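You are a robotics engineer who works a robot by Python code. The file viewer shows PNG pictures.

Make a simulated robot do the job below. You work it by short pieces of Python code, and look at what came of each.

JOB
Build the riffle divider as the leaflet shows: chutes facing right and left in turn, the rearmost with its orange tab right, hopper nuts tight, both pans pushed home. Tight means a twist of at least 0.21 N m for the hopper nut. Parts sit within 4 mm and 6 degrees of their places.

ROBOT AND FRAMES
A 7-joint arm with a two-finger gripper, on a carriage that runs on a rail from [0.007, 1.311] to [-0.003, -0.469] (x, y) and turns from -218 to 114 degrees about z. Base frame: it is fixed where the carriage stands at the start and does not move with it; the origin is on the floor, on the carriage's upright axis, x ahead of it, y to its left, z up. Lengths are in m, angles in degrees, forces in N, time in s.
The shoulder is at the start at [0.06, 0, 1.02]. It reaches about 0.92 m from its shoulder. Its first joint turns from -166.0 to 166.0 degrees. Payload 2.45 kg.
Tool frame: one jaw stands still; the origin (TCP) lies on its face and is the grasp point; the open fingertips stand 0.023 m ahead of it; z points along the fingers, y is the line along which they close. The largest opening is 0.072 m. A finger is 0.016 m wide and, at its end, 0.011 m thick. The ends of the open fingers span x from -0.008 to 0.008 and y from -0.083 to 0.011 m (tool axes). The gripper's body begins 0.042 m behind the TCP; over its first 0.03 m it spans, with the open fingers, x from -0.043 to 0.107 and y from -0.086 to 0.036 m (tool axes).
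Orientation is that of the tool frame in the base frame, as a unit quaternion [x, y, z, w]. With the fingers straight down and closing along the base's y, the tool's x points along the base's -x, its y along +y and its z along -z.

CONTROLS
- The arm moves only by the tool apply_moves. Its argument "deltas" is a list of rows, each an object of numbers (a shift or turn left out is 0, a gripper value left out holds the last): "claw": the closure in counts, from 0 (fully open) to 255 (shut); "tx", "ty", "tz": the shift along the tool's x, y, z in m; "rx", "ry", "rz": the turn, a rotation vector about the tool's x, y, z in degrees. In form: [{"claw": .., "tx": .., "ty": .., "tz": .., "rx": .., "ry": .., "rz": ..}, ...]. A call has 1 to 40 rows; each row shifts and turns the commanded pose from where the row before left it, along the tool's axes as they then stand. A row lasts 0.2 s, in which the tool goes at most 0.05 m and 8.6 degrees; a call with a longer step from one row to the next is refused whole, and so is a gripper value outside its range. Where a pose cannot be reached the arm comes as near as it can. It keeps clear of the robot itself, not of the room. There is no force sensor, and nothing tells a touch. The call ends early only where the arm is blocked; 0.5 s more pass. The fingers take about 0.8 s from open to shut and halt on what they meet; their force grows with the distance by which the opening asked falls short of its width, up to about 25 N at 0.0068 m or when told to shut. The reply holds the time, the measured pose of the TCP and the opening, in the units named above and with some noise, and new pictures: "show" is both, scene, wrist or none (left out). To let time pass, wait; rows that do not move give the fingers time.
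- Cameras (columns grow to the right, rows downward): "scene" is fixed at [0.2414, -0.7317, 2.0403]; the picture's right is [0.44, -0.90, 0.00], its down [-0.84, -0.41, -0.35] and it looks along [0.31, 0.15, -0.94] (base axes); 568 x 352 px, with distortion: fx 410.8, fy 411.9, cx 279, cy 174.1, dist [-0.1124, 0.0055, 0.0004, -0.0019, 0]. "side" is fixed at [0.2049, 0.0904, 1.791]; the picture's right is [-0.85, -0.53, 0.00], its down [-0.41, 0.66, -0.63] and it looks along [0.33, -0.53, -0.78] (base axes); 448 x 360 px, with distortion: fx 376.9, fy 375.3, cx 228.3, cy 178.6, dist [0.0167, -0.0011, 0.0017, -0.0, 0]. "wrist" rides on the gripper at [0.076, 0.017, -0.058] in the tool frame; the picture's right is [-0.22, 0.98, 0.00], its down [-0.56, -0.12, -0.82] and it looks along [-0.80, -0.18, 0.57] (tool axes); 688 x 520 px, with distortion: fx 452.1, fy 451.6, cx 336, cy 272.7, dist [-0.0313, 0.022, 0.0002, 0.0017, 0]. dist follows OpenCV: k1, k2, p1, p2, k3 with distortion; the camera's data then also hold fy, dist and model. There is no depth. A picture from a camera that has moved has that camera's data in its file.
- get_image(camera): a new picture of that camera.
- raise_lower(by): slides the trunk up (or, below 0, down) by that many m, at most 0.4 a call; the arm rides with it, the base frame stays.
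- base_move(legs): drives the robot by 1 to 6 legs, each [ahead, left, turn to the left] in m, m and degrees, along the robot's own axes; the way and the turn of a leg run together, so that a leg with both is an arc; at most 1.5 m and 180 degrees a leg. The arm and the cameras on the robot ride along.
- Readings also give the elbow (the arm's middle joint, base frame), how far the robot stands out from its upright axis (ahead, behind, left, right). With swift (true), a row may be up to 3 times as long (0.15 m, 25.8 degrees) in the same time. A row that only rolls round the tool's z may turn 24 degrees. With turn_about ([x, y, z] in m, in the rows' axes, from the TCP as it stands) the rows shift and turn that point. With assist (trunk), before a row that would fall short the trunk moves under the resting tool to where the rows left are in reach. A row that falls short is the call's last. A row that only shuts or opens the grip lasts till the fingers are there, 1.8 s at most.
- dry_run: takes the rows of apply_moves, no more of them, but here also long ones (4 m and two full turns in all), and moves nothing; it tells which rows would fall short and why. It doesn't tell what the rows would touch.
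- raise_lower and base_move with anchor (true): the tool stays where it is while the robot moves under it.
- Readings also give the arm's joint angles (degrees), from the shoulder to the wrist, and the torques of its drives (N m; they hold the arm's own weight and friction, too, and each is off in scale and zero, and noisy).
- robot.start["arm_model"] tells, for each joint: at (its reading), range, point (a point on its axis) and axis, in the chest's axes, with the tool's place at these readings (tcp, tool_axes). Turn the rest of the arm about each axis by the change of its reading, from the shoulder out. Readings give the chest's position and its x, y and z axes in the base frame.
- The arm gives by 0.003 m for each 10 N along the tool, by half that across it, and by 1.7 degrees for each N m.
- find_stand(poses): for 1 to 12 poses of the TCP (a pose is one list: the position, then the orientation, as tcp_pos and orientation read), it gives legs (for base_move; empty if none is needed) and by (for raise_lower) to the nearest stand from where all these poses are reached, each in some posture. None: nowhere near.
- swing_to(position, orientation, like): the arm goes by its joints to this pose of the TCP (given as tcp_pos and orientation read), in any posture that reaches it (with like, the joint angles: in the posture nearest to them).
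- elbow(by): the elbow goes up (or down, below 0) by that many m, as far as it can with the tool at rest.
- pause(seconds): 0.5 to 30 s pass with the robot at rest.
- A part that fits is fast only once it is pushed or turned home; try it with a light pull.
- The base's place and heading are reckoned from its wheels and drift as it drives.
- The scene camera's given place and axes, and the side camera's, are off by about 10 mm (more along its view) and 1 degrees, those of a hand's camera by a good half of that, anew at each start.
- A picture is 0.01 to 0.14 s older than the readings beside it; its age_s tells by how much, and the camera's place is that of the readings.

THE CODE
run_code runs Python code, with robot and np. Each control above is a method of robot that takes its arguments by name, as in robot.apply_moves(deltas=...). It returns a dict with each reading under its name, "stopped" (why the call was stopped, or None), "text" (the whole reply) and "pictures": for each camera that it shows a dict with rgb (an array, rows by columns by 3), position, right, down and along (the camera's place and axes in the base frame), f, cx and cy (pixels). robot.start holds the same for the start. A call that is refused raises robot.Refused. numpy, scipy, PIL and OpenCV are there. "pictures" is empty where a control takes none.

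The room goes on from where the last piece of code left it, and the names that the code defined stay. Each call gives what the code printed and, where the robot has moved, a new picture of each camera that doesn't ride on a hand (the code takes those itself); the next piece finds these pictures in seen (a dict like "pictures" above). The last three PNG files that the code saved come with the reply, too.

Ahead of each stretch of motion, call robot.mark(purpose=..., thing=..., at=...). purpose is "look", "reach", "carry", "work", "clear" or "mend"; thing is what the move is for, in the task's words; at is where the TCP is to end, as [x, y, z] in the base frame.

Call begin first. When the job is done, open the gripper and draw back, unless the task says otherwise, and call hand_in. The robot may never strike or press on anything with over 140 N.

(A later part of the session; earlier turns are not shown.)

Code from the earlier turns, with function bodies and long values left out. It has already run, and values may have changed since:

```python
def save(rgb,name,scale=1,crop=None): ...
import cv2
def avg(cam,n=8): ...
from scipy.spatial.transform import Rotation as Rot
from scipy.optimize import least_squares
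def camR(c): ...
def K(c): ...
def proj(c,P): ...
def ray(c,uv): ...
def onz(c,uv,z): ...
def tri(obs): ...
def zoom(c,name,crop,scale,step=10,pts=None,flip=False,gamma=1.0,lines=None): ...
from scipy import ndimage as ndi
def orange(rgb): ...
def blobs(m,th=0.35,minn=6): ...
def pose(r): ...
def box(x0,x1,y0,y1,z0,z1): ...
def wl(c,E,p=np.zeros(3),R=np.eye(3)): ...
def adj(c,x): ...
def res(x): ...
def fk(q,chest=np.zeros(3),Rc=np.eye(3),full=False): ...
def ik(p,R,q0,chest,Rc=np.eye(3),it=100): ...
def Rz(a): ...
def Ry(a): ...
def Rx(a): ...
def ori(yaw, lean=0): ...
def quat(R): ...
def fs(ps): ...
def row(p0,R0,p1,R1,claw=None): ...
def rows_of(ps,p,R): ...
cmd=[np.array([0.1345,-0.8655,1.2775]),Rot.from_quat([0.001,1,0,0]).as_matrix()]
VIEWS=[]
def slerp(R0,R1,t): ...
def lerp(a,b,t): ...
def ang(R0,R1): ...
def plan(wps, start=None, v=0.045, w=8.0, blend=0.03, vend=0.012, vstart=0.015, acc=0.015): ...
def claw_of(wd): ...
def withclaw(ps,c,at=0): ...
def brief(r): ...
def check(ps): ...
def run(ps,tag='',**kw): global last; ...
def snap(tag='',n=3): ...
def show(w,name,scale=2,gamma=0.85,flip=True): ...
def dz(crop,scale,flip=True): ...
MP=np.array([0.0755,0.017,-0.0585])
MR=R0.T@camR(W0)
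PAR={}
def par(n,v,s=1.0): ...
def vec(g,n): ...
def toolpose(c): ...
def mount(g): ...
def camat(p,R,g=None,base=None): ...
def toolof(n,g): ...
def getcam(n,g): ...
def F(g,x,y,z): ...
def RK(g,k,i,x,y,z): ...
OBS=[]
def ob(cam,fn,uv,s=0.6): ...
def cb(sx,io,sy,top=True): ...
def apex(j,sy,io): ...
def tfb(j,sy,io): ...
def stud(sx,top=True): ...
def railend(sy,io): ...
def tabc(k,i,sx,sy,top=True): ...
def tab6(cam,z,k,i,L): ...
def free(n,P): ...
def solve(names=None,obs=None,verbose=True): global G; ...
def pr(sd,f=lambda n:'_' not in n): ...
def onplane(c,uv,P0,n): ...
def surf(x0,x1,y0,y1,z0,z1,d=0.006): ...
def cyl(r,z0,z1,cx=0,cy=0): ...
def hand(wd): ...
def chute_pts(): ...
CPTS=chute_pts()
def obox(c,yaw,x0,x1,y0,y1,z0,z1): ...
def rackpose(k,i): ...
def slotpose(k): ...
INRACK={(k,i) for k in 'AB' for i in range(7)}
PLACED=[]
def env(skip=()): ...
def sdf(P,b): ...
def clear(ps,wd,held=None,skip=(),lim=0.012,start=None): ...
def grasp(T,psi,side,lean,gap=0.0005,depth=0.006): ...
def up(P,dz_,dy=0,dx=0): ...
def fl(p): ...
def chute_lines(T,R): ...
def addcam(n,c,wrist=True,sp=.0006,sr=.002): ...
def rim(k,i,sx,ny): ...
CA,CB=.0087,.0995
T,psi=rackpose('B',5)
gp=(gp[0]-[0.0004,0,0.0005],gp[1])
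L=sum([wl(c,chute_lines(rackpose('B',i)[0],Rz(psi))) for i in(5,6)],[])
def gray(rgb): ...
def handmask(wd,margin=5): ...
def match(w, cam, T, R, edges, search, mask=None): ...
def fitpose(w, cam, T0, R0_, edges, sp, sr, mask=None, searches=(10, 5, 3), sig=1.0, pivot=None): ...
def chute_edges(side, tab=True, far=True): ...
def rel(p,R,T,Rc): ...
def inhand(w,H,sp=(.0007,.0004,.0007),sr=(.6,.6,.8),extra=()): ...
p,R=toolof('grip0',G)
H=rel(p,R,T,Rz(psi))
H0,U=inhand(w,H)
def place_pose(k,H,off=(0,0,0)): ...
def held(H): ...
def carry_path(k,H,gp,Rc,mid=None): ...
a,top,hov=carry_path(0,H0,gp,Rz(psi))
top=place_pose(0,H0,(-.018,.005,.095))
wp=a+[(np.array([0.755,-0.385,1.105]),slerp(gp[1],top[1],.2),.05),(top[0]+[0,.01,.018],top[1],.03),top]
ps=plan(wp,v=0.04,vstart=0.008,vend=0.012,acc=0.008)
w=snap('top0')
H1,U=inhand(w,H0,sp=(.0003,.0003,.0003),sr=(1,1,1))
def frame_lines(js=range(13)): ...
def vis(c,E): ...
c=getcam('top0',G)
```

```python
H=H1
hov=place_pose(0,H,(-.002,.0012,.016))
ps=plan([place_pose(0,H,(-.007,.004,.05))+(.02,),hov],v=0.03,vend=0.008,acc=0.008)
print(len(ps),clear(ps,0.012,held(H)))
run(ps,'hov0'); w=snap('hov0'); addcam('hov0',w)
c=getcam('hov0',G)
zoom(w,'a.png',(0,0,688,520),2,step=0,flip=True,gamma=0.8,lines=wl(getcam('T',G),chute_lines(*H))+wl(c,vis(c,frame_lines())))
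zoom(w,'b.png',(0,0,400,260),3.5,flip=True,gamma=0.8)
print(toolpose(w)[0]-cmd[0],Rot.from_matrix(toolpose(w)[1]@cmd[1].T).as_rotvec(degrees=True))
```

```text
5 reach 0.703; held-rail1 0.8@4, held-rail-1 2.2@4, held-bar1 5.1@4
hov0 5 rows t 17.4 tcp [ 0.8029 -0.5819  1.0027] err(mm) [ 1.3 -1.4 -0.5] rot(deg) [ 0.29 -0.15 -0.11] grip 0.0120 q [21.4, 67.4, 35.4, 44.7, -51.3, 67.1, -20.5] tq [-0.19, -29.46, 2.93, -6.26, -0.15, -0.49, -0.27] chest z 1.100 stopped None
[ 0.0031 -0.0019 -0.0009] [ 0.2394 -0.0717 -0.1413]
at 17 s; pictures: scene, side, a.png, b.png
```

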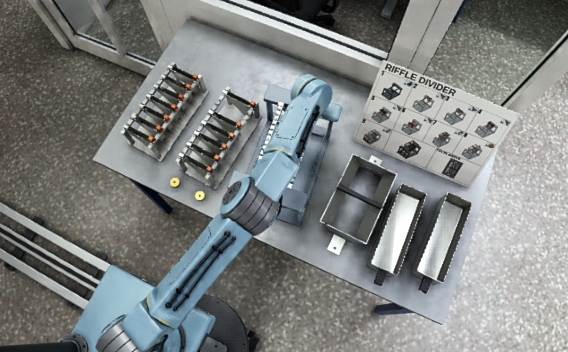

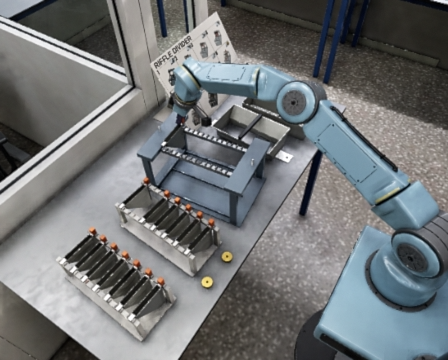

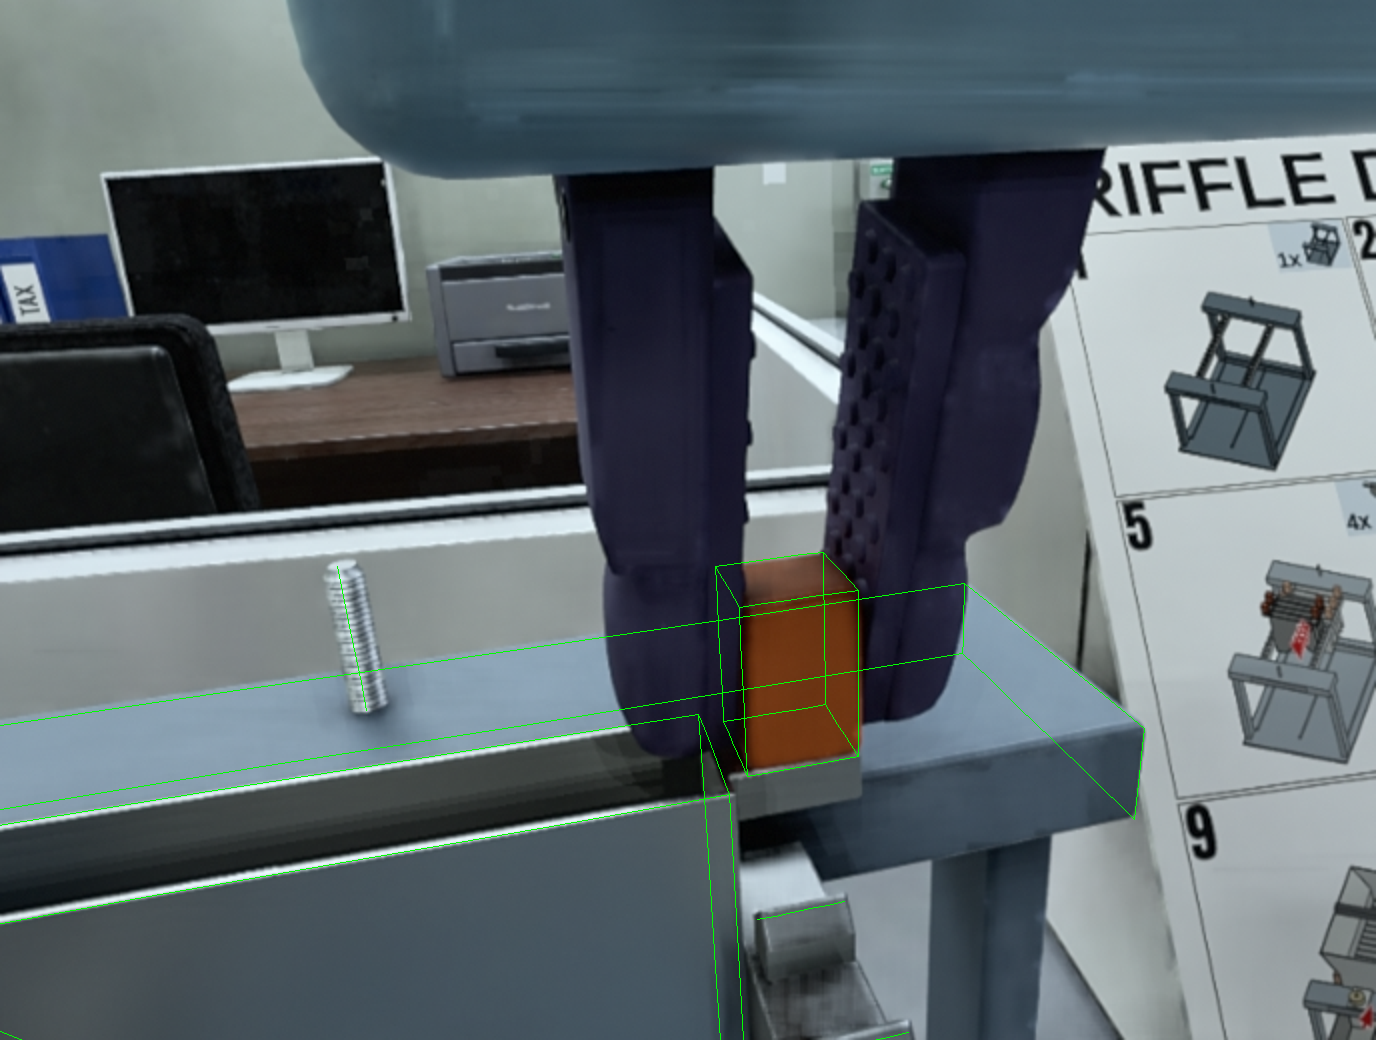

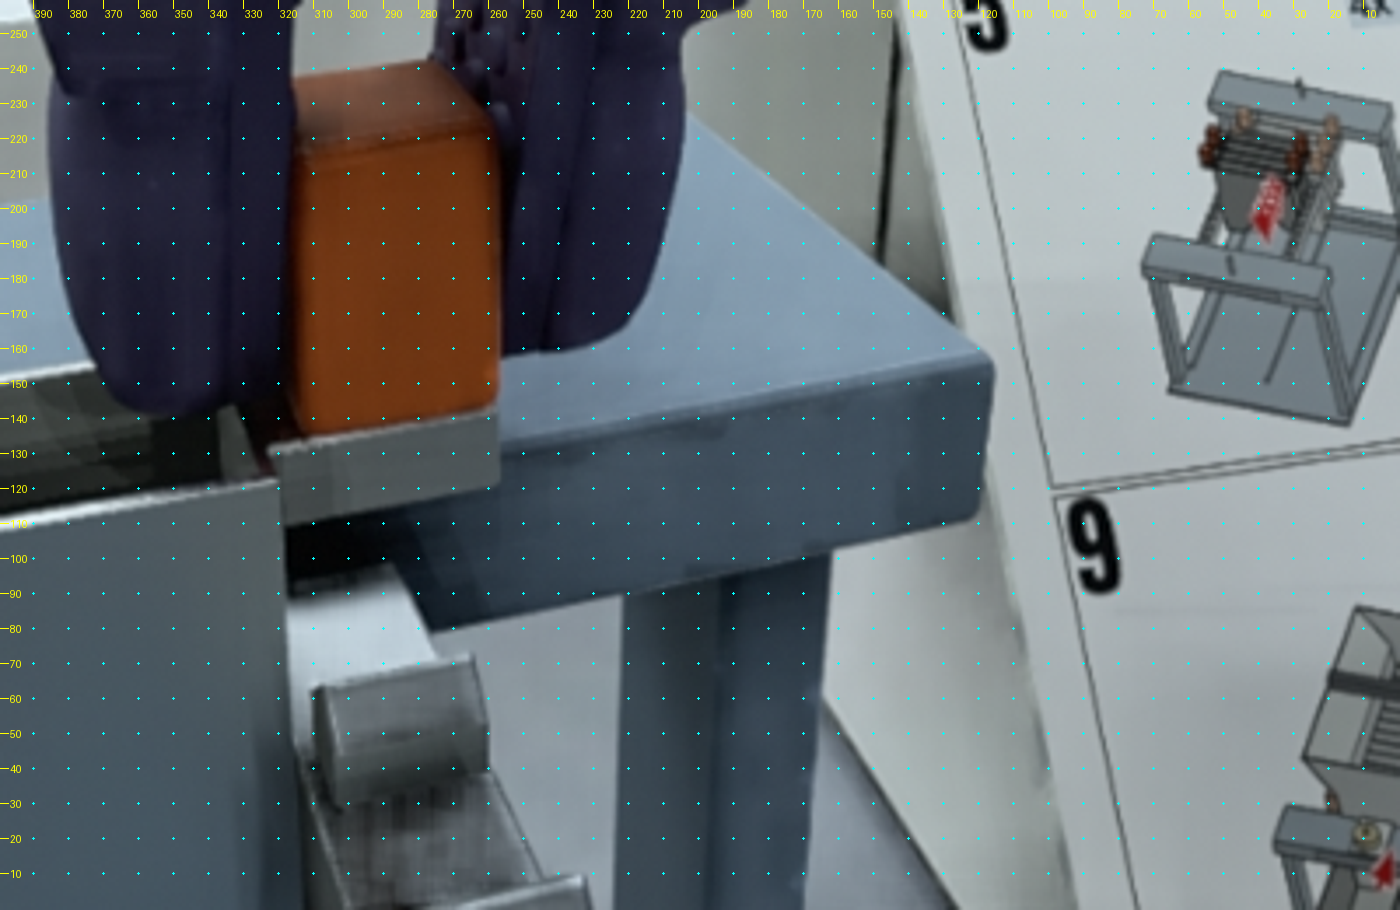

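```python
def addview(n,w,bias=np.zeros(3)):
    # prior: mean of commanded, measured and camera-reported pose
    pc,Rc=toolpose(w); pm,Rm=w['meas']; p=0.3*pc+0.3*pm+0.4*(w['cmd'][0]+bias); R=slerp(Rc,Rm,0.4)
    q=dict(w); q['position']=p+R@MP; q['right'],q['down'],q['along']=(R@MR).T
    addcam(n,q,sp=.0006,sr=.002); return q
for n in ['v1','v2','pre0','grip0','top0','hov0']:
    w_=[v for v in VIEWS if v['tag']==n][0]; addview(n,w_)
z=dz((0,0,400,260),3.5)
for fn,a_ in [(apex(0,-1,'i'),(323,688)),(apex(0,-1,'o'),(473,654)),(tfb(0,-1,'i'),(341,812)),(tfb(0,-1,'o'),(489,768)),(apex(1,-1,'o'),(583,877)),(cb(1,'i',-1),(997,357)),(cb(1,'i',-1,False),(978,517)),(railend(-1,'o'),(392,560))]: ob('hov0',fn,z(*a_),1)
z=dz((0,0,688,520),2)
ob('hov0',stud(1),z(342,566),1); ob('hov0',stud(1,False),z(369,706),1); ob('hov0',cb(1,'o',-1),z(967,584),1.5)
ob('top0',cb(1,'o',-1),z(932,849),1.5)
sd=solve(); pr(sd)
for n in ['v1','v2','pre0','top0','hov0']:
    w_=[v for v in VIEWS if v['tag']==n][0]; p,R=toolof(n,G); print(n,'true-cmd',np.round((p-w_['cmd'][0])*1000,1),np.round(Rot.from_matrix(R@w_['cmd'][1].T).as_rotvec(degrees=True),2))
def chute_err(k,p,R,H):
    T,ps=slotpose(k); Rf=Rz(np.degrees(G['fyaw'])); Tc=p+R@H[0]; Rc=R@H[1]
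    f=lambda q:np.round(Rf.T@((Tc+Rc@q)-(T+Rz(ps)@q))*1000,1)
    return 'near lug %s far lug %s outlet %s'%(f(np.array([0,0,-.026])),f(np.array([0,.108,-.026])),f(np.array([0,.02,-.11])))
H2,U=inhand(w,H,sp=(.0003,.0003,.0003),sr=(.5,.5,.5))
print(chute_err(0,*toolof('hov0',G),H2))
```

```text
{'v2': 0.95, 'v1': 0.99, 'start2': 0.37, 'S': 0.46, 'D': 0.43, 'W0': 0.45, 'T': 0.35, 'pre0': 0.91, 'hov0': 1.06, 'top0': 0.93}
fx 0.6903(0.7); fy -0.5445(0.5); fyaw 0.1007(1.4); ztop 0.9619(0.6); xi 0.1206(0.3); xo 0.1737(0.5); hw 0.1091(0.2); cbt 0.0152(0.3); zr 0.9554(0.6); yri 0.0471(0.3); yro 0.0579(0.1); pitch 0.0170(0.0); th 0.0062(0.1); tt 0.0031(0.1); yti 0.0482(0.1); xs 0.1604(0.5); zs 0.9863(0.7); zb 0.7920(1000.0); Bx 0.6735(0.8); By -0.3733(0.5); Byaw -0.0800(2.7); Ax 0.6854(1.2); Ay -0.1602(1.0); Ayaw -0.0659(4.8); rp 0.0420(0.1); zt 0.9075(0.7); tx 0.0055(0.1); ty 0.0062(0.1); tabh 0.0196(0.1); cl 0.1135(0.5); cl0 0.0054(0.6); cl1 0.0983(0.5); lw 0.0049(0.5); cw 0.0073(0.5); hp0 -0.0061(0.5); hr0 0.0006(1.2); hp1 0.0005(0.3); hr1 0.0104(1.4); hp2 0.0020(0.6); hr2 -0.0126(1.5); fw 0.0076(0.1); frec 0.0007(0.2); fz1 -0.0308(0.5); fz2 -0.0235(0.5); fz3 0.0066(0.6); ca 0.0087(0.1); cb 0.0994(0.6); cwo 0.0080(0.1)
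v1 true-cmd [0.7 1.3 0.5] [-0.11  0.19 -0.16]
v2 true-cmd [ 1.1  0.2 -0.2] [-0.29  0.14 -0.04]
pre0 true-cmd [-0.1  0.1  0.6] [0.07 0.33 0.14]
top0 true-cmd [-0.1 -0.9 -0.7] [-0.07 -0.08 -0.38]
hov0 true-cmd [ 1.6 -1.3 -0.7] [ 0.26 -0.13 -0.14]
in hand: n 46 med 0.21 px; shift mm [-0.2 -0.   0.1] (sd [0.2 0.3 0.2]) turn deg [-0.02  0.01  0.11] (sd [0.28 0.32 0.39])
near lug [-0.  -0.4 15.2] far lug [ 0.2 -0.4 15.6] outlet [ 0.3 -0.1 15.3]
at 17 s; pictures: none, as the robot has not moved
```

```python
PAR['cw']=[.008,.008,1e-6]; G['cw']=.008
OBS[:]=[o_ for o_ in OBS if not (o_[0]=='v2' and o_[3]==1 and o_[1].__defaults__ and o_[1].__defaults__[1]=='cw')]
H=H2
def correction(k,p,R,H,off=(0,0,0),gain=1.0):
    # commanded pose that brings the true pose (p,R) to the wanted one
    pt,Rt=place_pose(k,H,off); dR=Rot.from_rotvec(gain*Rot.from_matrix(Rt@R.T).as_rotvec()).as_matrix()
    return cmd[0]+(pt-p),dR@cmd[1]
fin=correction(0,*toolof('hov0',G),H,(0,0,-.0004))
print(fin[0]-cmd[0],Rot.from_matrix(fin[1]@cmd[1].T).as_rotvec(degrees=True))
ps=plan([(fin[0]+[0,0,.009],fin[1],.003),fin],v=0.008,vend=0.004)
run(ps,'seat0'); w=snap('seat0'); addview('seat0',w)
H3,U=inhand(w,H,sp=(.0003,.0003,.0003),sr=(.5,.5,.5))
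c=getcam('seat0',G)
zoom(w,'a.png',(0,0,688,520),2,step=0,flip=True,gamma=0.8,lines=wl(c,vis(c,frame_lines())))
```

```text
[ 0.      0.0005 -0.0156] [-0.2456  0.1311  0.1084]
seat0 3 rows t 18.4 tcp [ 0.8021 -0.5818  0.9882] err(mm) [ 0.5 -1.8  0.6] rot(deg) [ 0.1  -0.19 -0.4 ] grip 0.0120 q [21.3, 68.1, 34.9, 45.7, -51.3, 65.2, -19.2] tq [-0.91, -28.94, 2.95, -5.84, -0.2, -0.21, -0.42] chest z 1.100 stopped None
in hand: n 46 med 0.29 px; shift mm [-0.1  0.   0.1] (sd [0.2 0.3 0.2]) turn deg [ 0.01  0.26 -0.03] (sd [0.28 0.32 0.39])
at 18 s; pictures: scene, side, a.png
```

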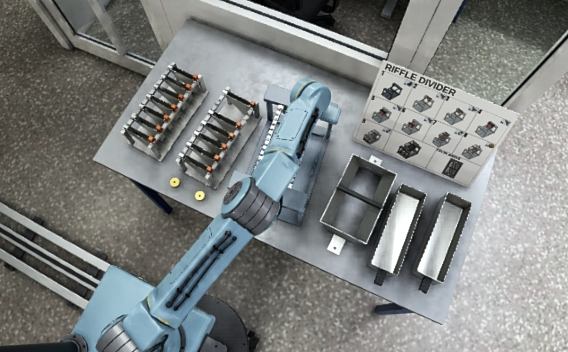

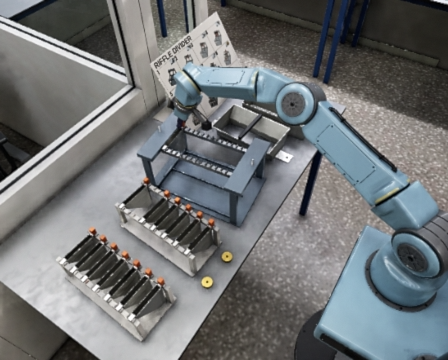

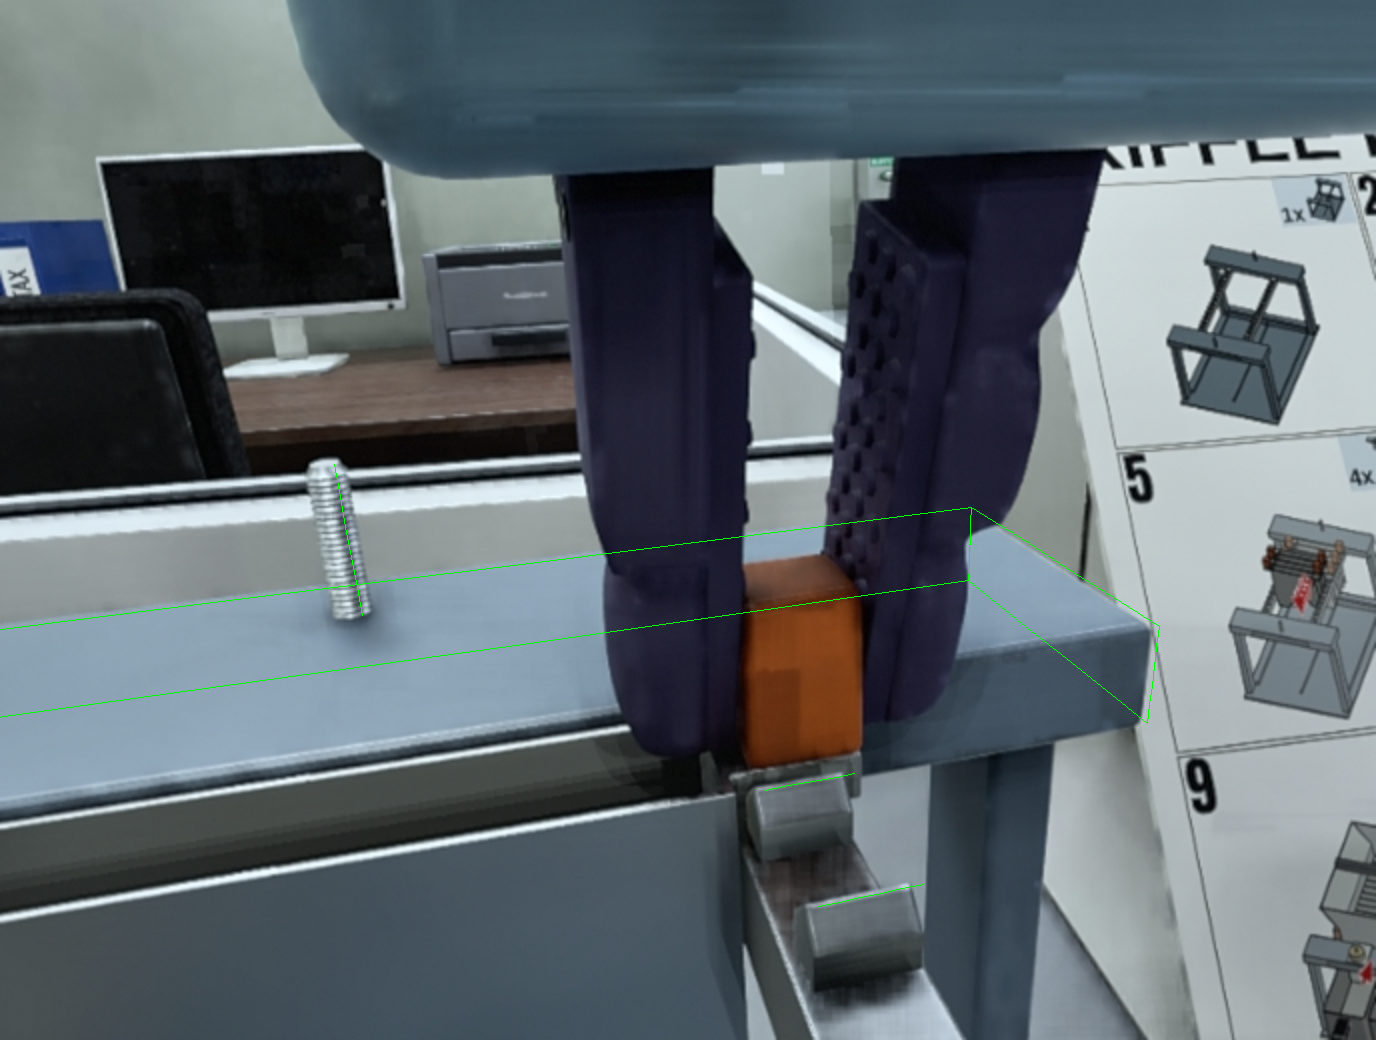

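```python
from scipy.spatial import ConvexHull
def hullplanes(P,shrink=0.0004):
    e=ConvexHull(P).equations; e=np.unique(np.round(e,7),axis=0); e[:,3]+=shrink; return e
def bpts(*b): return box(*b).reshape(-1,3)
def tooth_pts(x,y0,y1,z):
    t=G['tt']; return np.array([[x+dx,y,z+h] for dx,h in[(-t,0),(-t,.003),(0,G['th']),(t,.003),(t,0)] for y in(y0,y1)])
def chute_solids():
    return [bpts(-.0055,.0055,-.0062,.0062,-.0196,0),bpts(-.005,.005,-.0062,.1135,-.0256,-.0196),
            np.array([[s*.008,y,z] for s in(-1,1) for y,z in[(CA,-.0196),(CA,-.11),(.031,-.11),(CB,-.036),(CB,-.0196)]])]
def frameT(): return np.array([G['fx'],G['fy'],0]),Rz(np.degrees(G['fyaw']))
def frame_solids():
    g=G; S=[]
    for s in(-1,1):
        S+=[bpts(s*g['xi'],s*g['xo'],-g['hw'],g['hw'],g['ztop']-g['cbt'],g['ztop']),bpts(-g['xi'],g['xi'],s*g['yri'],s*g['yro'],g['zr']-.014,g['zr']),bpts(s*g['xs']-.003,s*g['xs']+.003,-.003,.003,g['ztop'],g['zs'])]
        S+=[tooth_pts((6-j)*g['pitch'],s*g['yti'],s*g['yro'],g['zr']) for j in range(13)]
    T,R=frameT(); return [P@R.T+T for P in S]
def occluded(C,P,solids,shrink=0.0004):
    occ=np.zeros(len(P),bool)
    for S in solids:
        e=hullplanes(S,shrink); a=e[:,:3]@C+e[:,3]; b=P@e[:,:3].T+e[:,3]; d=b-a
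        with np.errstate(divide='ignore',invalid='ignore'): t=-a/d
        t0=np.where(d<0,t,-np.inf).max(1); t1=np.where(d>0,t,np.inf).min(1)
        occ|=(np.maximum(t0,0)<np.minimum(t1,1))
    return occ
def frame_edges():
    g=G; E=[]; zt=g['ztop']; r=.0003
    for s in(-1,1):
        xi,xo,hw=s*(g['xi']+r),s*(g['xo']-r),g['hw']-r
        E+=[([x,-hw+.003,z],[x,hw-.003,z],'step',40) for x in(xi,xo) for z in(zt-r,zt-g['cbt']+r)]
        E+=[([xi+s*.003,t*hw,zt-r],[xo-s*.003,t*hw,zt-r],'step',12) for t in(-1,1)]
        E+=[([x,t*hw,zt-.003],[x,t*hw,zt-g['cbt']+.003],'step',4) for t in(-1,1) for x in(xi,xo)]
        for j in range(14):
            x=(6.5-j)*g['pitch']; E+=[([x-.005,s*y,g['zr']],[x+.005,s*y,g['zr']],'step',3) for y in(g['yri'],g['yro'])]
        for j in range(13):
            x=(6-j)*g['pitch']; a,b=s*(g['yti']+.001),s*(g['yro']-.001)
            E+=[([x+dx,a,g['zr']+h],[x+dx,b,g['zr']+h],'step',4) for dx,h in[(0,g['th']),(-g['tt'],0),(g['tt'],0)]]
            E+=[([x+t*g['tt'],s*g['yro'],g['zr']+.0005],[x+t*g['tt'],s*g['yro'],g['zr']+.003],'step',1) for t in(-1,1)]
        E+=[([s*g['xs'],t*.003,zt+.004],[s*g['xs'],t*.003,g['zs']-.003],'step',8) for t in(-1,1)]
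    T,R=frameT(); return [(R@np.array(a)+T,R@np.array(b)+T,k,n) for a,b,k,n in E]
def xf(S,T,R): return [P@R.T+T for P in S]
def chute_world_edges(T,R,C,tab=True):
    side=np.sign((R.T@(C-T))[0]); E=chute_edges(side,tab)
    if tab:
        cy=(R.T@(C-T))[1]
        for t in(-1,1):   # upright silhouette edges of the rounded tab
            sx=side if t*cy<G['ty'] else -side
            E.append(([sx*(G['tx']-.0008),t*(G['ty']-.0001),-.003],[sx*(G['tx']-.0008),t*(G['ty']-.0001),-.017],'orange',8))
    return [(R@np.array(a)+T,R@np.array(b)+T,k,n) for a,b,k,n in E]
def explode(E):
    out=[]
    for a,b,k,n in E:
        a,b=np.array(a,float),np.array(b,float); d=(b-a)/np.linalg.norm(b-a)*1e-4
        for t in (np.arange(n)+.5)/n: P=a+(b-a)*t; out.append((P-d,P+d,k,1))
    return out
def prior_pose(w):
    pc,Rc=toolpose(w); pm,Rm=w['meas']; return 0.3*pc+0.3*pm+0.4*w['cmd'][0],slerp(Rc,Rm,0.4)
def locate(w,E,solids,H=None,sp=.0008,sr=.12,rng=.0025,name=None,p0=None,heldsolids=None):
    # true tool pose from the edges of things whose places are known
    p,R=p0 or prior_pose(w); cam=camat(p,R); C=cam['position']
    mask=handmask(w['grip'],5)
    if H is not None:
        m=np.zeros((520,688),np.uint8); cT=getcam('T',G)
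        for S in xf(heldsolids or chute_solids(),*H):
            X=(S-cT['position'])@camR(cT); X[:,2]=np.maximum(X[:,2],.02); uv=np.c_[X[:,0]/X[:,2]*cT['f']+cT['cx'],X[:,1]/X[:,2]*cT['fy']+cT['cy']]
            cv2.fillConvexPoly(m,cv2.convexHull(np.round(uv).astype(np.int32)),1)
        mask=mask|ndi.binary_dilation(m,iterations=7)
    E=explode(E); P=np.array([(e[0]+e[1])/2 for e in E]); X=(P-C)@camR(cam)
    ok=(X[:,2]>.03)&(np.abs(X[:,0])<.85*X[:,2])&(np.abs(X[:,1])<.65*X[:,2])
    uv=proj(cam,P); ok&=(uv[:,0]>6)&(uv[:,0]<681)&(uv[:,1]>6)&(uv[:,1]<513)
    i=np.where(ok)[0]; i=i[~mask[uv[i,1].astype(int),uv[i,0].astype(int)]]; i=i[~occluded(C,P[i],solids)]
    E=[E[j] for j in i]; P=P[i]; uv=uv[i]
    d=proj(cam,np.array([e[1] for e in E]))-uv; d/=np.linalg.norm(d,axis=1,keepdims=True); nn=np.c_[-d[:,1],d[:,0]]
    J=np.stack([((proj(cam,P+np.eye(3)[k]*1e-4)-uv)*nn).sum(1)/1e-4 for k in range(3)],1)
    s=np.arange(-24,24.01,.5); rgb=w['rgb']; gr=ndi.gaussian_filter(gray(rgb),.8); og=ndi.gaussian_filter((rgb[...,0]-rgb[...,2])/(rgb[...,0]+rgb[...,2]+12),.8)
    SC=[]
    for e,u,n_ in zip(E,uv,nn):
        pf=ndi.map_coordinates(og if e[2]=='orange' else gr,[u[1]+s*n_[1],u[0]+s*n_[0]],order=1,mode='nearest')
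        if e[2]=='ridge': sc=np.clip(pf-np.maximum(np.roll(pf,7),np.roll(pf,-7)),0,None)/40
        else: sc=np.abs(np.gradient(pf))*2/(0.08 if e[2]=='orange' else 10)
        SC.append(ndi.gaussian_filter1d(np.tanh(sc),1.5))
    SC=np.array(SC); gq=np.arange(-rng,rng+1e-9,.00033); D=np.stack(np.meshgrid(gq,gq,gq),-1).reshape(-1,3)
    idx=np.clip(np.round((D@J.T+24)*2).astype(int),0,len(s)-1); score=SC[np.arange(len(E))[None],idx].mean(1)*(1-0.03*(D**2).sum(1)/(2*sp)**2)
    dd=D[np.argmax(score)]
    x=np.r_[-dd,np.zeros(3)]; sg=np.r_[[sp]*3,[np.radians(sr)]*3]
    def tp(x): return p+x[:3],Rot.from_rotvec(x[3:]).as_matrix()@R
    for se in(3,2.5):
        M=match(w,camat(*tp(x)),np.zeros(3),np.eye(3),E,se)
        Q=np.array([m[0] for m in M]); U=np.array([m[1] for m in M]); N=np.array([m[2] for m in M])
        e=lambda x:((proj(camat(*tp(x)),Q)-U)*N).sum(1)
        o=least_squares(lambda x:np.r_[0.6*np.sign(e(x))*np.sqrt(np.log1p(e(x)**2)),x/sg],x,x_scale=sg); x=o.x
    sd=np.sqrt(np.diag(np.linalg.inv(o.jac.T@o.jac))); pt,Rt=tp(x)
    print('locate: n %d/%d med %.2f px, from prior mm %s (sd %s); true-cmd mm %s deg %s'%(len(M),len(E),np.median(np.abs(e(x))),np.round(x[:3]*1000,1),np.round(sd[:3]*1000,1),np.round((pt-w['cmd'][0])*1000,1),np.round(Rot.from_matrix(Rt@w['cmd'][1].T).as_rotvec(degrees=True),2)))
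    w['true']=(pt,Rt); w['M']=(Q,U,N)
    if name:
        c=camat(pt,Rt); L=[proj(c,np.array([(e_[0]+e_[1])/2+(e_[0]-e_[1])*5,(e_[0]+e_[1])/2-(e_[0]-e_[1])*5])) for e_ in E]
        if H is not None and heldsolids is None: L+=wl(getcam('T',G),chute_lines(*H))
        zoom(w,name,(0,0,688,520),1.6,step=0,flip=True,gamma=0.8,lines=L)
    return pt,Rt
def locate_frame(w,H=None,name=None,**kw):
    S=frame_solids()
    for k in PLACED:
        T,ps=slotpose(k); S+=xf(chute_solids(),T,Rz(ps))
    return locate(w,frame_edges(),S,H,name=name,**kw)
byt=lambda t:[v for v in VIEWS if v['tag']==t][-1]
for t,nm,HH in(('v2','a.png',None),('hov0','b.png',H),('seat0','c.png',H3)):
    tp=locate_frame(byt(t),HH,nm)
    if HH is not None: print(chute_err(0,*tp,HH))
```

```text
locate: n 393/408 med 0.73 px, from prior mm [ 0.5 -0.2  0.7] (sd [0.2 0.3 0.4]); true-cmd mm [ 1.2 -0.   0.8] deg [-0.42  0.27 -0.07]
locate: n 60/73 med 0.33 px, from prior mm [ 0.7 -0.6 -1.4] (sd [0.3 0.2 0.2]); true-cmd mm [ 2.1 -1.6 -1.8] deg [ 0.22 -0.07 -0.15]
near lug [ 0.4 -0.8 14.1] far lug [ 0.6 -0.8 14.4] outlet [ 0.5 -0.5 14.1]
locate: n 61/75 med 0.51 px, from prior mm [ 0.9 -1.5 -1.2] (sd [0.3 0.1 0.2]); true-cmd mm [ 1.6 -1.9 -1.3] deg [ 0.03 -0.02 -0.29]
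near lug [-0.4 -0.7 -0.9] far lug [-0.  -0.7 -1.3] outlet [-0.9 -1.  -0.9]
at 18 s; pictures: a.png, b.png, c.png
```

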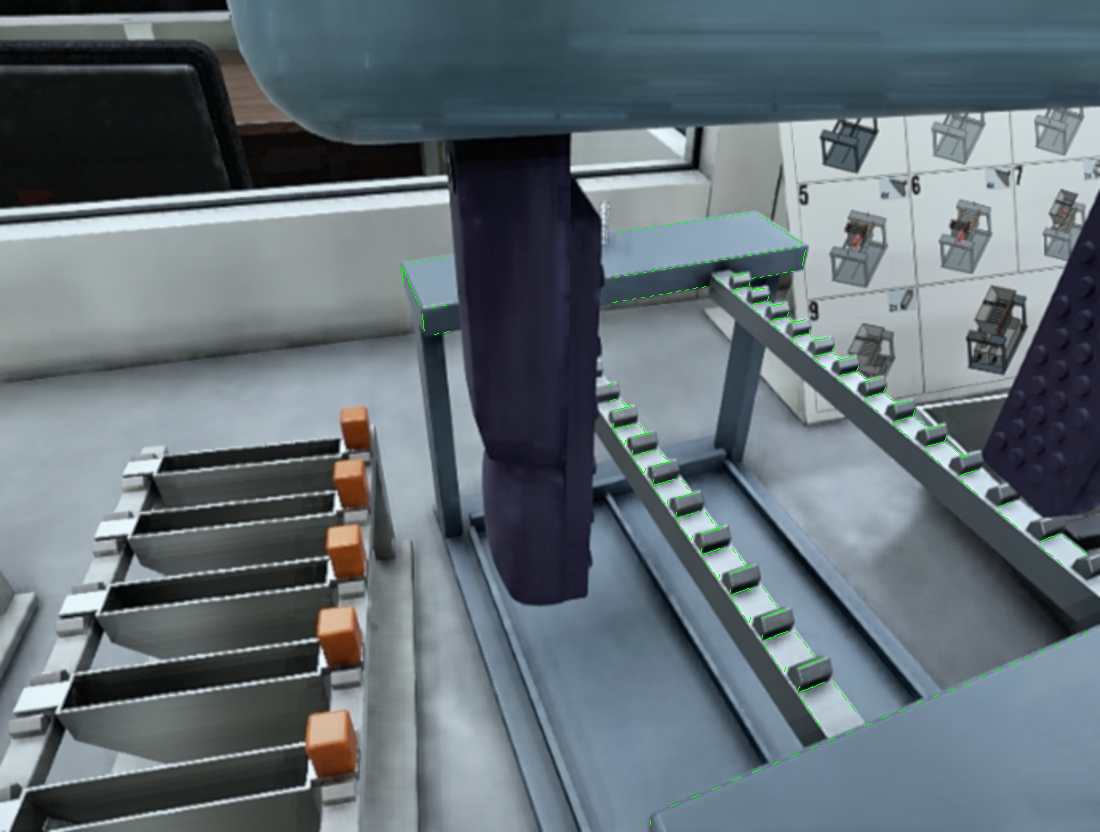

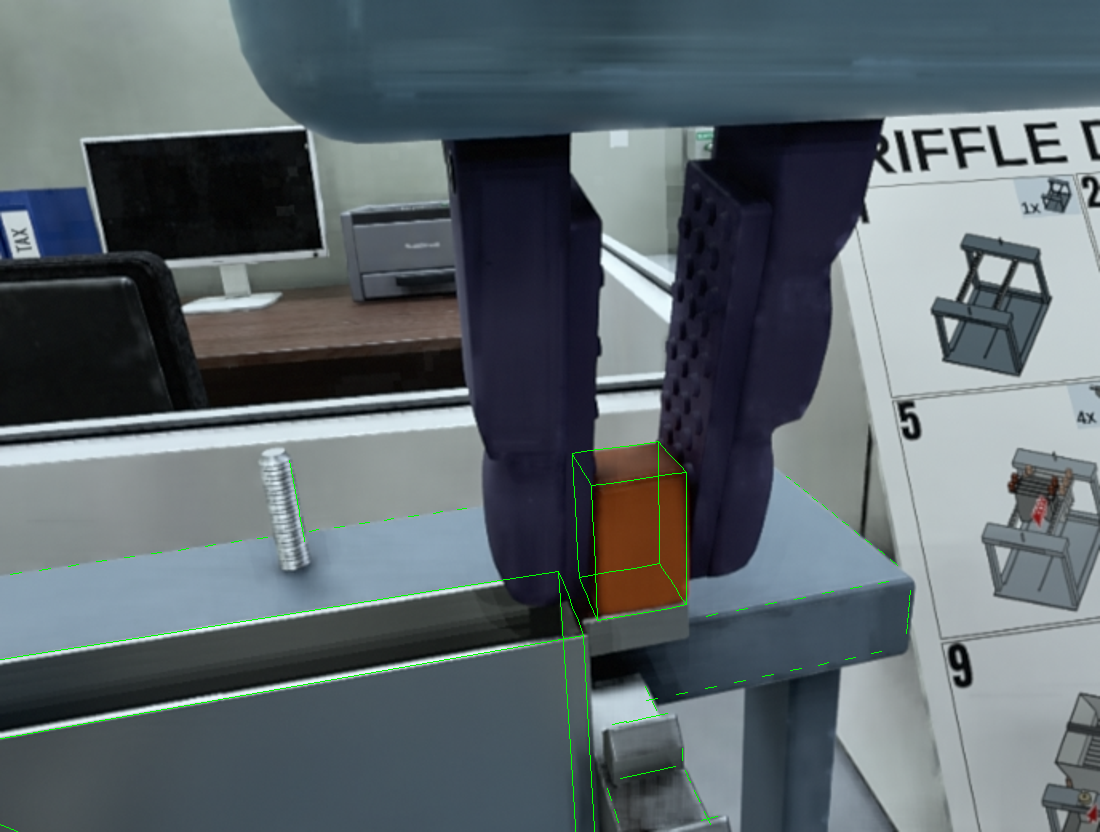

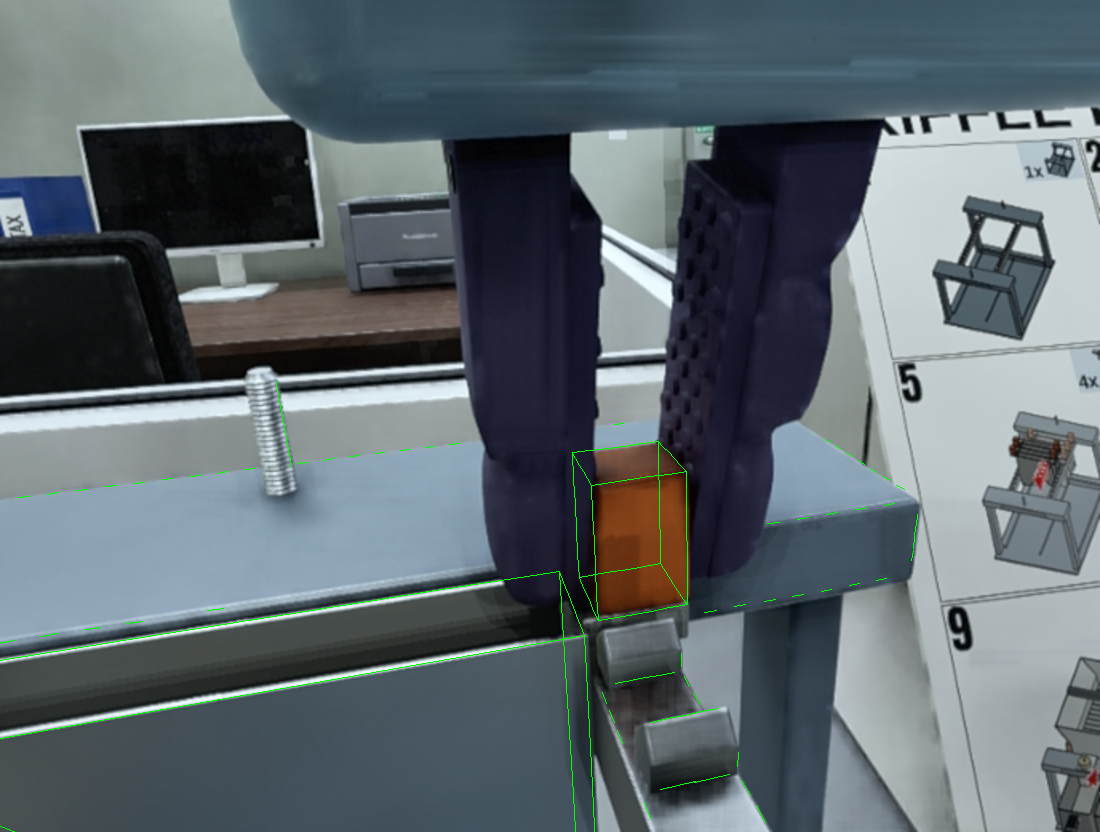

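```python
OPEN=0.027
def rack_edges_solids(C):
    E=[];S=[]
    for k,i in INRACK:
        T,ps=rackpose(k,i); E+=chute_world_edges(T,Rz(ps),C); S+=xf(chute_solids(),T,Rz(ps))
    return E,S+frame_solids()
def locate_rack(w,name=None,**kw):
    E,S=rack_edges_solids(camat(*prior_pose(w))['position']); return locate(w,E,S,name=name,**kw)
def release(what):
    robot.mark(purpose='clear',thing=what,at=fl(cmd[0]+[0,0,.03]))
    run([(cmd[0],cmd[1],claw_of(OPEN))],'open')
def mids(P0,P1,yaw0,yaw1,l0,l1,ts,pf):
    return [(pf(t),ori(yaw0+(yaw1-yaw0)*t,l0+(l1-l0)*t),0.2) for t in ts]
def yawlean(R):
    y=np.degrees(np.arctan2(-R[0,1],R[1,1])); y=y if y>-90 else y+360
    z=Rz(y).T@R[:,2]; return y,np.degrees(np.arctan2(z[0],-z[2]))
def bez(Ps,t):
    Ps=[np.array(p,float) for p in Ps]
    while len(Ps)>1: Ps=[a+(b-a)*t for a,b in zip(Ps[:-1],Ps[1:])]
    return Ps[0]
def sweep(Ps,R0_,R1_,n=10,t0=0.0,t1=1.0):
    (y0,l0),(y1,l1)=yawlean(R0_),yawlean(R1_); out=[]
    for t in np.linspace(0,1,n+1)[1:-1]:
        u=np.clip((t-t0)/(t1-t0),0,1); out.append((bez(Ps,t),ori(y0+(y1-y0)*u,l0+(l1-l0)*u),0.2))
    return out
JOB={}
def plan_pick(rk,i,side,lean):
    T,psi=rackpose(rk,i); gp=grasp(T,psi,side,lean); pre=up(gp,0.028,0.003)
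    a=up(cmd,0.008,0.002); b=up(cmd,0.03,0.003)
    c=up(gp,0.06,0.003); zt=max(b[0][2]+.02,1.035)
    Ps=[b[0],[b[0][0],b[0][1],zt+.02],[c[0][0],c[0][1],zt+.04],c[0]]
    ps=plan([a+(.004,),b+(.015,)]+sweep(Ps,b[1],c[1])+[c+(.015,),pre],vstart=.01)
    JOB.update(rk=rk,i=i,side=side,lean=lean,gp=gp,pre=pre)
    print(len(ps),clear(ps[2:],OPEN,start=ps[1]),'|',check(ps)); return ps
def go_pick(ps,what):
    robot.mark(purpose='reach',thing=what,at=fl(JOB['gp'][0])); JOB['what']=what
    n='pre%d'%len(PLACED); run(ps,n); return snap(n)
release('first chute'); PLACED.append(0)
ps=plan_pick('A',0,-1,10)
```

```text
open 1 rows t 19.0 tcp [ 0.8033 -0.5804  0.9861] err(mm) [ 1.7 -0.4 -1.5] rot(deg) [0.13 0.04 0.07] grip 0.0271 q [21.4, 68.3, 35.0, 45.7, -51.3, 65.2, -19.8] tq [-1.43, -29.62, 2.99, -6.09, -0.09, -0.35, -0.21] chest z 1.100 stopped None
25 reach 0.705; fix-tabA0 11.8@22 | every row is in reach
at 19 s; pictures: scene, side
```

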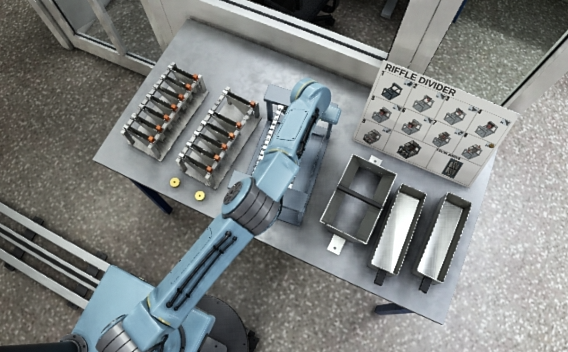

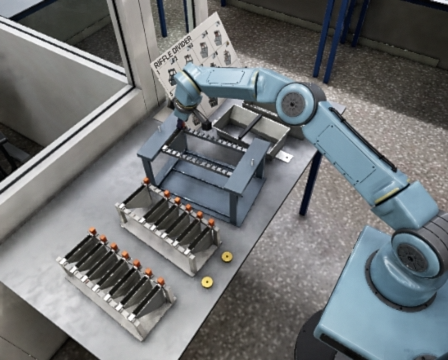

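```python
w=go_pick(ps,'second chute')
tp=locate_rack(w,'a.png',sp=.0015,sr=.25,rng=.004)
show(w,'b.png',1.6)
```

```text
pre1 25 rows t 24.5 tcp [ 0.5618 -0.1628  0.9425] err(mm) [ 0.6 -1.1 -0.3] rot(deg) [-0.09 -0.01  0.11] grip 0.0271 q [-0.9, 67.0, 56.5, 79.2, -71.3, 81.4, -137.9] tq [-1.49, -24.82, 6.97, -3.58, 0.37, 0.04, -0.27] chest z 1.101 stopped None
locate: n 50/70 med 0.10 px, from prior mm [ 0.9  0.3 -1.5] (sd [0.6 0.3 0.6]); true-cmd mm [ 1.2 -0.3 -2.2] deg [-0.03 -0.07  0.18]
at 24 s; pictures: scene, side, a.png, b.png
```

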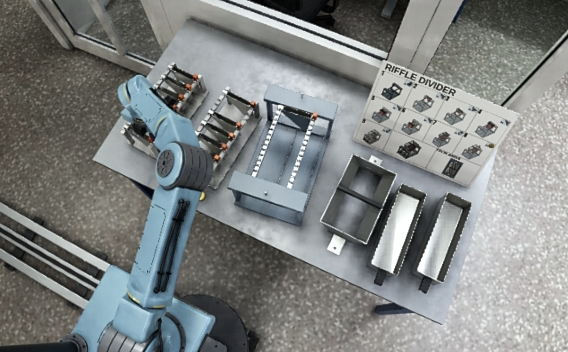

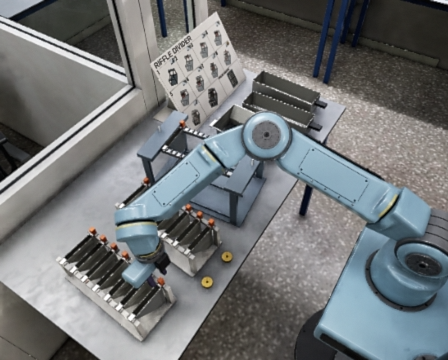

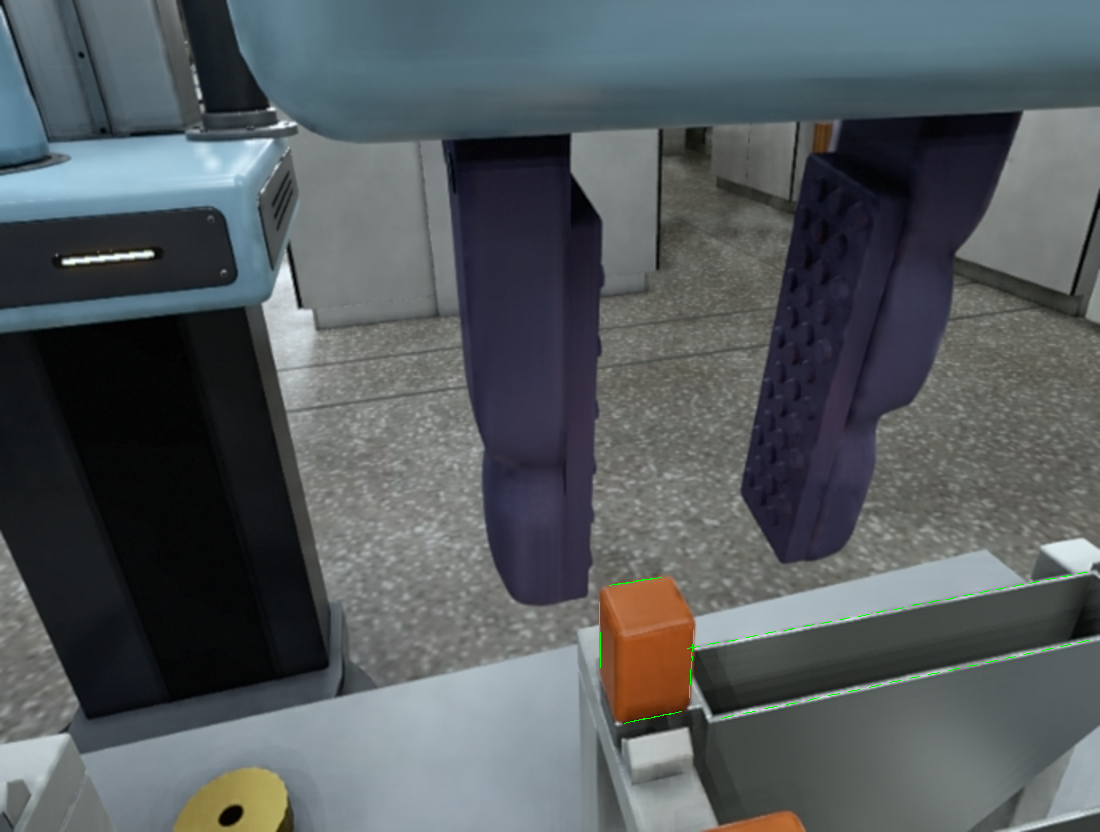

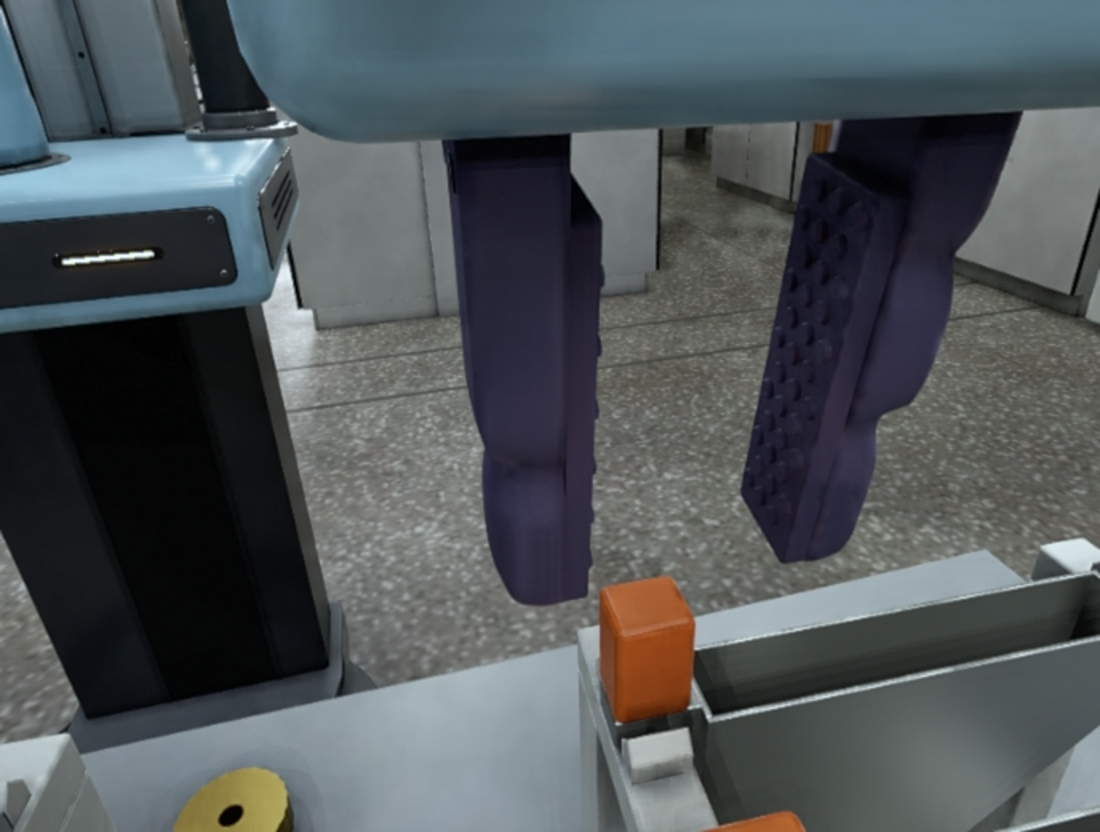

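```python
import inspect
_locate=locate
def locate(w,E,solids,H=None,sp=.0008,sr=.12,rng=.0025,name=None,p0=None,heldsolids=None):
    sp=np.broadcast_to(sp,3).astype(float)
    p,R=p0 or prior_pose(w); cam=camat(p,R); C=cam['position']
    mask=handmask(w['grip'],5)
    if H is not None:
        m=np.zeros((520,688),np.uint8); cT=getcam('T',G)
        for S in xf(heldsolids or chute_solids(),*H):
            X=(S-cT['position'])@camR(cT); X[:,2]=np.maximum(X[:,2],.02); uv=np.c_[X[:,0]/X[:,2]*cT['f']+cT['cx'],X[:,1]/X[:,2]*cT['fy']+cT['cy']]
            cv2.fillConvexPoly(m,cv2.convexHull(np.round(uv).astype(np.int32)),1)
        mask=mask|ndi.binary_dilation(m,iterations=7)
    E=explode(E); P=np.array([(e[0]+e[1])/2 for e in E]); X=(P-C)@camR(cam)
    ok=(X[:,2]>.03)&(np.abs(X[:,0])<.85*X[:,2])&(np.abs(X[:,1])<.65*X[:,2])
    uv=proj(cam,P); ok&=(uv[:,0]>6)&(uv[:,0]<681)&(uv[:,1]>6)&(uv[:,1]<513)
    i=np.where(ok)[0]; i=i[~mask[uv[i,1].astype(int),uv[i,0].astype(int)]]
    org=np.array([E[j][2]=='orange' for j in i]); occ=np.where(org,occluded(C,P[i],solids,.0012),occluded(C,P[i],solids)); i=i[~occ]
    E=[E[j] for j in i]; P=P[i]; uv=uv[i]
    d=proj(cam,np.array([e[1] for e in E]))-uv; d/=np.linalg.norm(d,axis=1,keepdims=True); nn=np.c_[-d[:,1],d[:,0]]
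    J=np.stack([((proj(cam,P+np.eye(3)[k]*1e-4)-uv)*nn).sum(1)/1e-4 for k in range(3)],1)
    s=np.arange(-32,32.01,.5); rgb=w['rgb']; gr=ndi.gaussian_filter(gray(rgb),.8); og=ndi.gaussian_filter((rgb[...,0]-rgb[...,2])/(rgb[...,0]+rgb[...,2]+12),.8)
    SC=[]
    for e,u,n_ in zip(E,uv,nn):
        pf=ndi.map_coordinates(og if e[2]=='orange' else gr,[u[1]+s*n_[1],u[0]+s*n_[0]],order=1,mode='nearest')
        if e[2]=='ridge': sc=np.clip(pf-np.maximum(np.roll(pf,7),np.roll(pf,-7)),0,None)/40
        else: sc=np.abs(np.gradient(pf))*2/(0.08 if e[2]=='orange' else 10)
        SC.append(ndi.gaussian_filter1d(np.tanh(sc),1.5))
    SC=np.array(SC); gq=np.arange(-rng,rng+1e-9,.00033); D=np.stack(np.meshgrid(gq,gq,gq),-1).reshape(-1,3)
    idx=np.clip(np.round((D@J.T+32)*2).astype(int),0,len(s)-1); score=SC[np.arange(len(E))[None],idx].mean(1)*(1-0.03*((D/(2*sp))**2).sum(1))
    x=np.r_[-D[np.argmax(score)],np.zeros(3)]; sg=np.r_[sp,np.radians(np.broadcast_to(sr,3))]
    def tp(x): return p+x[:3],Rot.from_rotvec(x[3:]).as_matrix()@R
    for se in(3,2.5):
        M=match(w,camat(*tp(x)),np.zeros(3),np.eye(3),E,se)
        Q=np.array([m[0] for m in M]); U=np.array([m[1] for m in M]); N=np.array([m[2] for m in M])
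        e=lambda x:((proj(camat(*tp(x)),Q)-U)*N).sum(1)
        o=least_squares(lambda x:np.r_[0.6*np.sign(e(x))*np.sqrt(np.log1p(e(x)**2)),x/sg],x,x_scale=sg); x=o.x
    sd=np.sqrt(np.diag(np.linalg.inv(o.jac.T@o.jac))); pt,Rt=tp(x)
    print('locate: n %d/%d med %.2f px, from prior mm %s (sd %s); true-cmd mm %s deg %s'%(len(M),len(E),np.median(np.abs(e(x))),np.round(x[:3]*1000,1),np.round(sd[:3]*1000,1),np.round((pt-w['cmd'][0])*1000,1),np.round(Rot.from_matrix(Rt@w['cmd'][1].T).as_rotvec(degrees=True),2)))
    w['true']=(pt,Rt); w['M']=(Q,U,N)
    if name:
        c=camat(pt,Rt); L=[proj(c,np.array([(e_[0]+e_[1])/2+(e_[0]-e_[1])*5,(e_[0]+e_[1])/2-(e_[0]-e_[1])*5])) for e_ in E]
        if H is not None and heldsolids is None: L+=wl(getcam('T',G),chute_lines(*H))
        zoom(w,name,(0,0,688,520),1.5,step=0,flip=True,gamma=0.8,lines=L)
    return pt,Rt
RK_KW=dict(sp=(.0015,.0015,.0005),sr=(.12,.12,.3),rng=.004)
def do_grip(tp):
    gp=JOB['gp']; dR=gp[1]@JOB['pre'][1].T
    Rc=JOB['pre'][1]@tp[1].T@cmd[1]
    g2=(cmd[0]+(gp[0]-tp[0]),Rc); JOB['g2']=g2; JOB['off']=(tp[0]-cmd[0],tp[1]@cmd[1].T)
    ps=plan([up(g2,0.006,0.002)+(0.004,),g2],v=0.015,vend=0.006)+[(g2[0],g2[1],255)]
    n='grip%d'%len(PLACED); run(ps,n); w=snap(n)
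    T,psi=rackpose(JOB['rk'],JOB['i']); H=rel(gp[0],gp[1],T,Rz(psi)); H[0][1]=-0.006
    H,U=inhand(w,H,sp=(.0008,.0004,.0005),sr=(.4,.3,.5)); JOB['H']=H; INRACK.discard((JOB['rk'],JOB['i']))
    print(H[0],Rot.from_matrix(gp[1]@H[1]@Rz(-psi)).as_rotvec(degrees=True))
    zoom(w,'b.png',(0,0,688,520),1.5,step=0,flip=True,gamma=0.8,lines=wl(getcam('T',G),chute_lines(*H)),pts=U)
    return w
tp=locate_rack(w,None,**RK_KW)
w=do_grip(tp)
```

```text
locate: n 50/70 med 0.13 px, from prior mm [ 1.7  0.1 -0.4] (sd [0.4 0.2 0.4]); true-cmd mm [ 2.  -0.6 -1.1] deg [-0.1  -0.09  0.22]
grip1 4 rows t 26.1 tcp [ 0.5607 -0.1597  0.9145] err(mm) [ 1.3 -1.6 -1.4] rot(deg) [-0.14 -0.21 -0.25] grip 0.0120 q [-1.5, 69.2, 55.3, 79.4, -71.8, 78.5, -135.7] tq [-1.13, -25.22, 7.38, -3.32, 0.31, 0.08, -0.28] chest z 1.101 stopped None
in hand: n 44 med 0.15 px; shift mm [-0.5  0.   0.3] (sd [0.3 0.4 0.3]) turn deg [-0.09  0.06 -0.22] (sd [0.28 0.26 0.33])
[-0.0016 -0.006   0.0074] [-0.0836  0.0632 -0.2211]
at 26 s; pictures: scene, side, b.png
```

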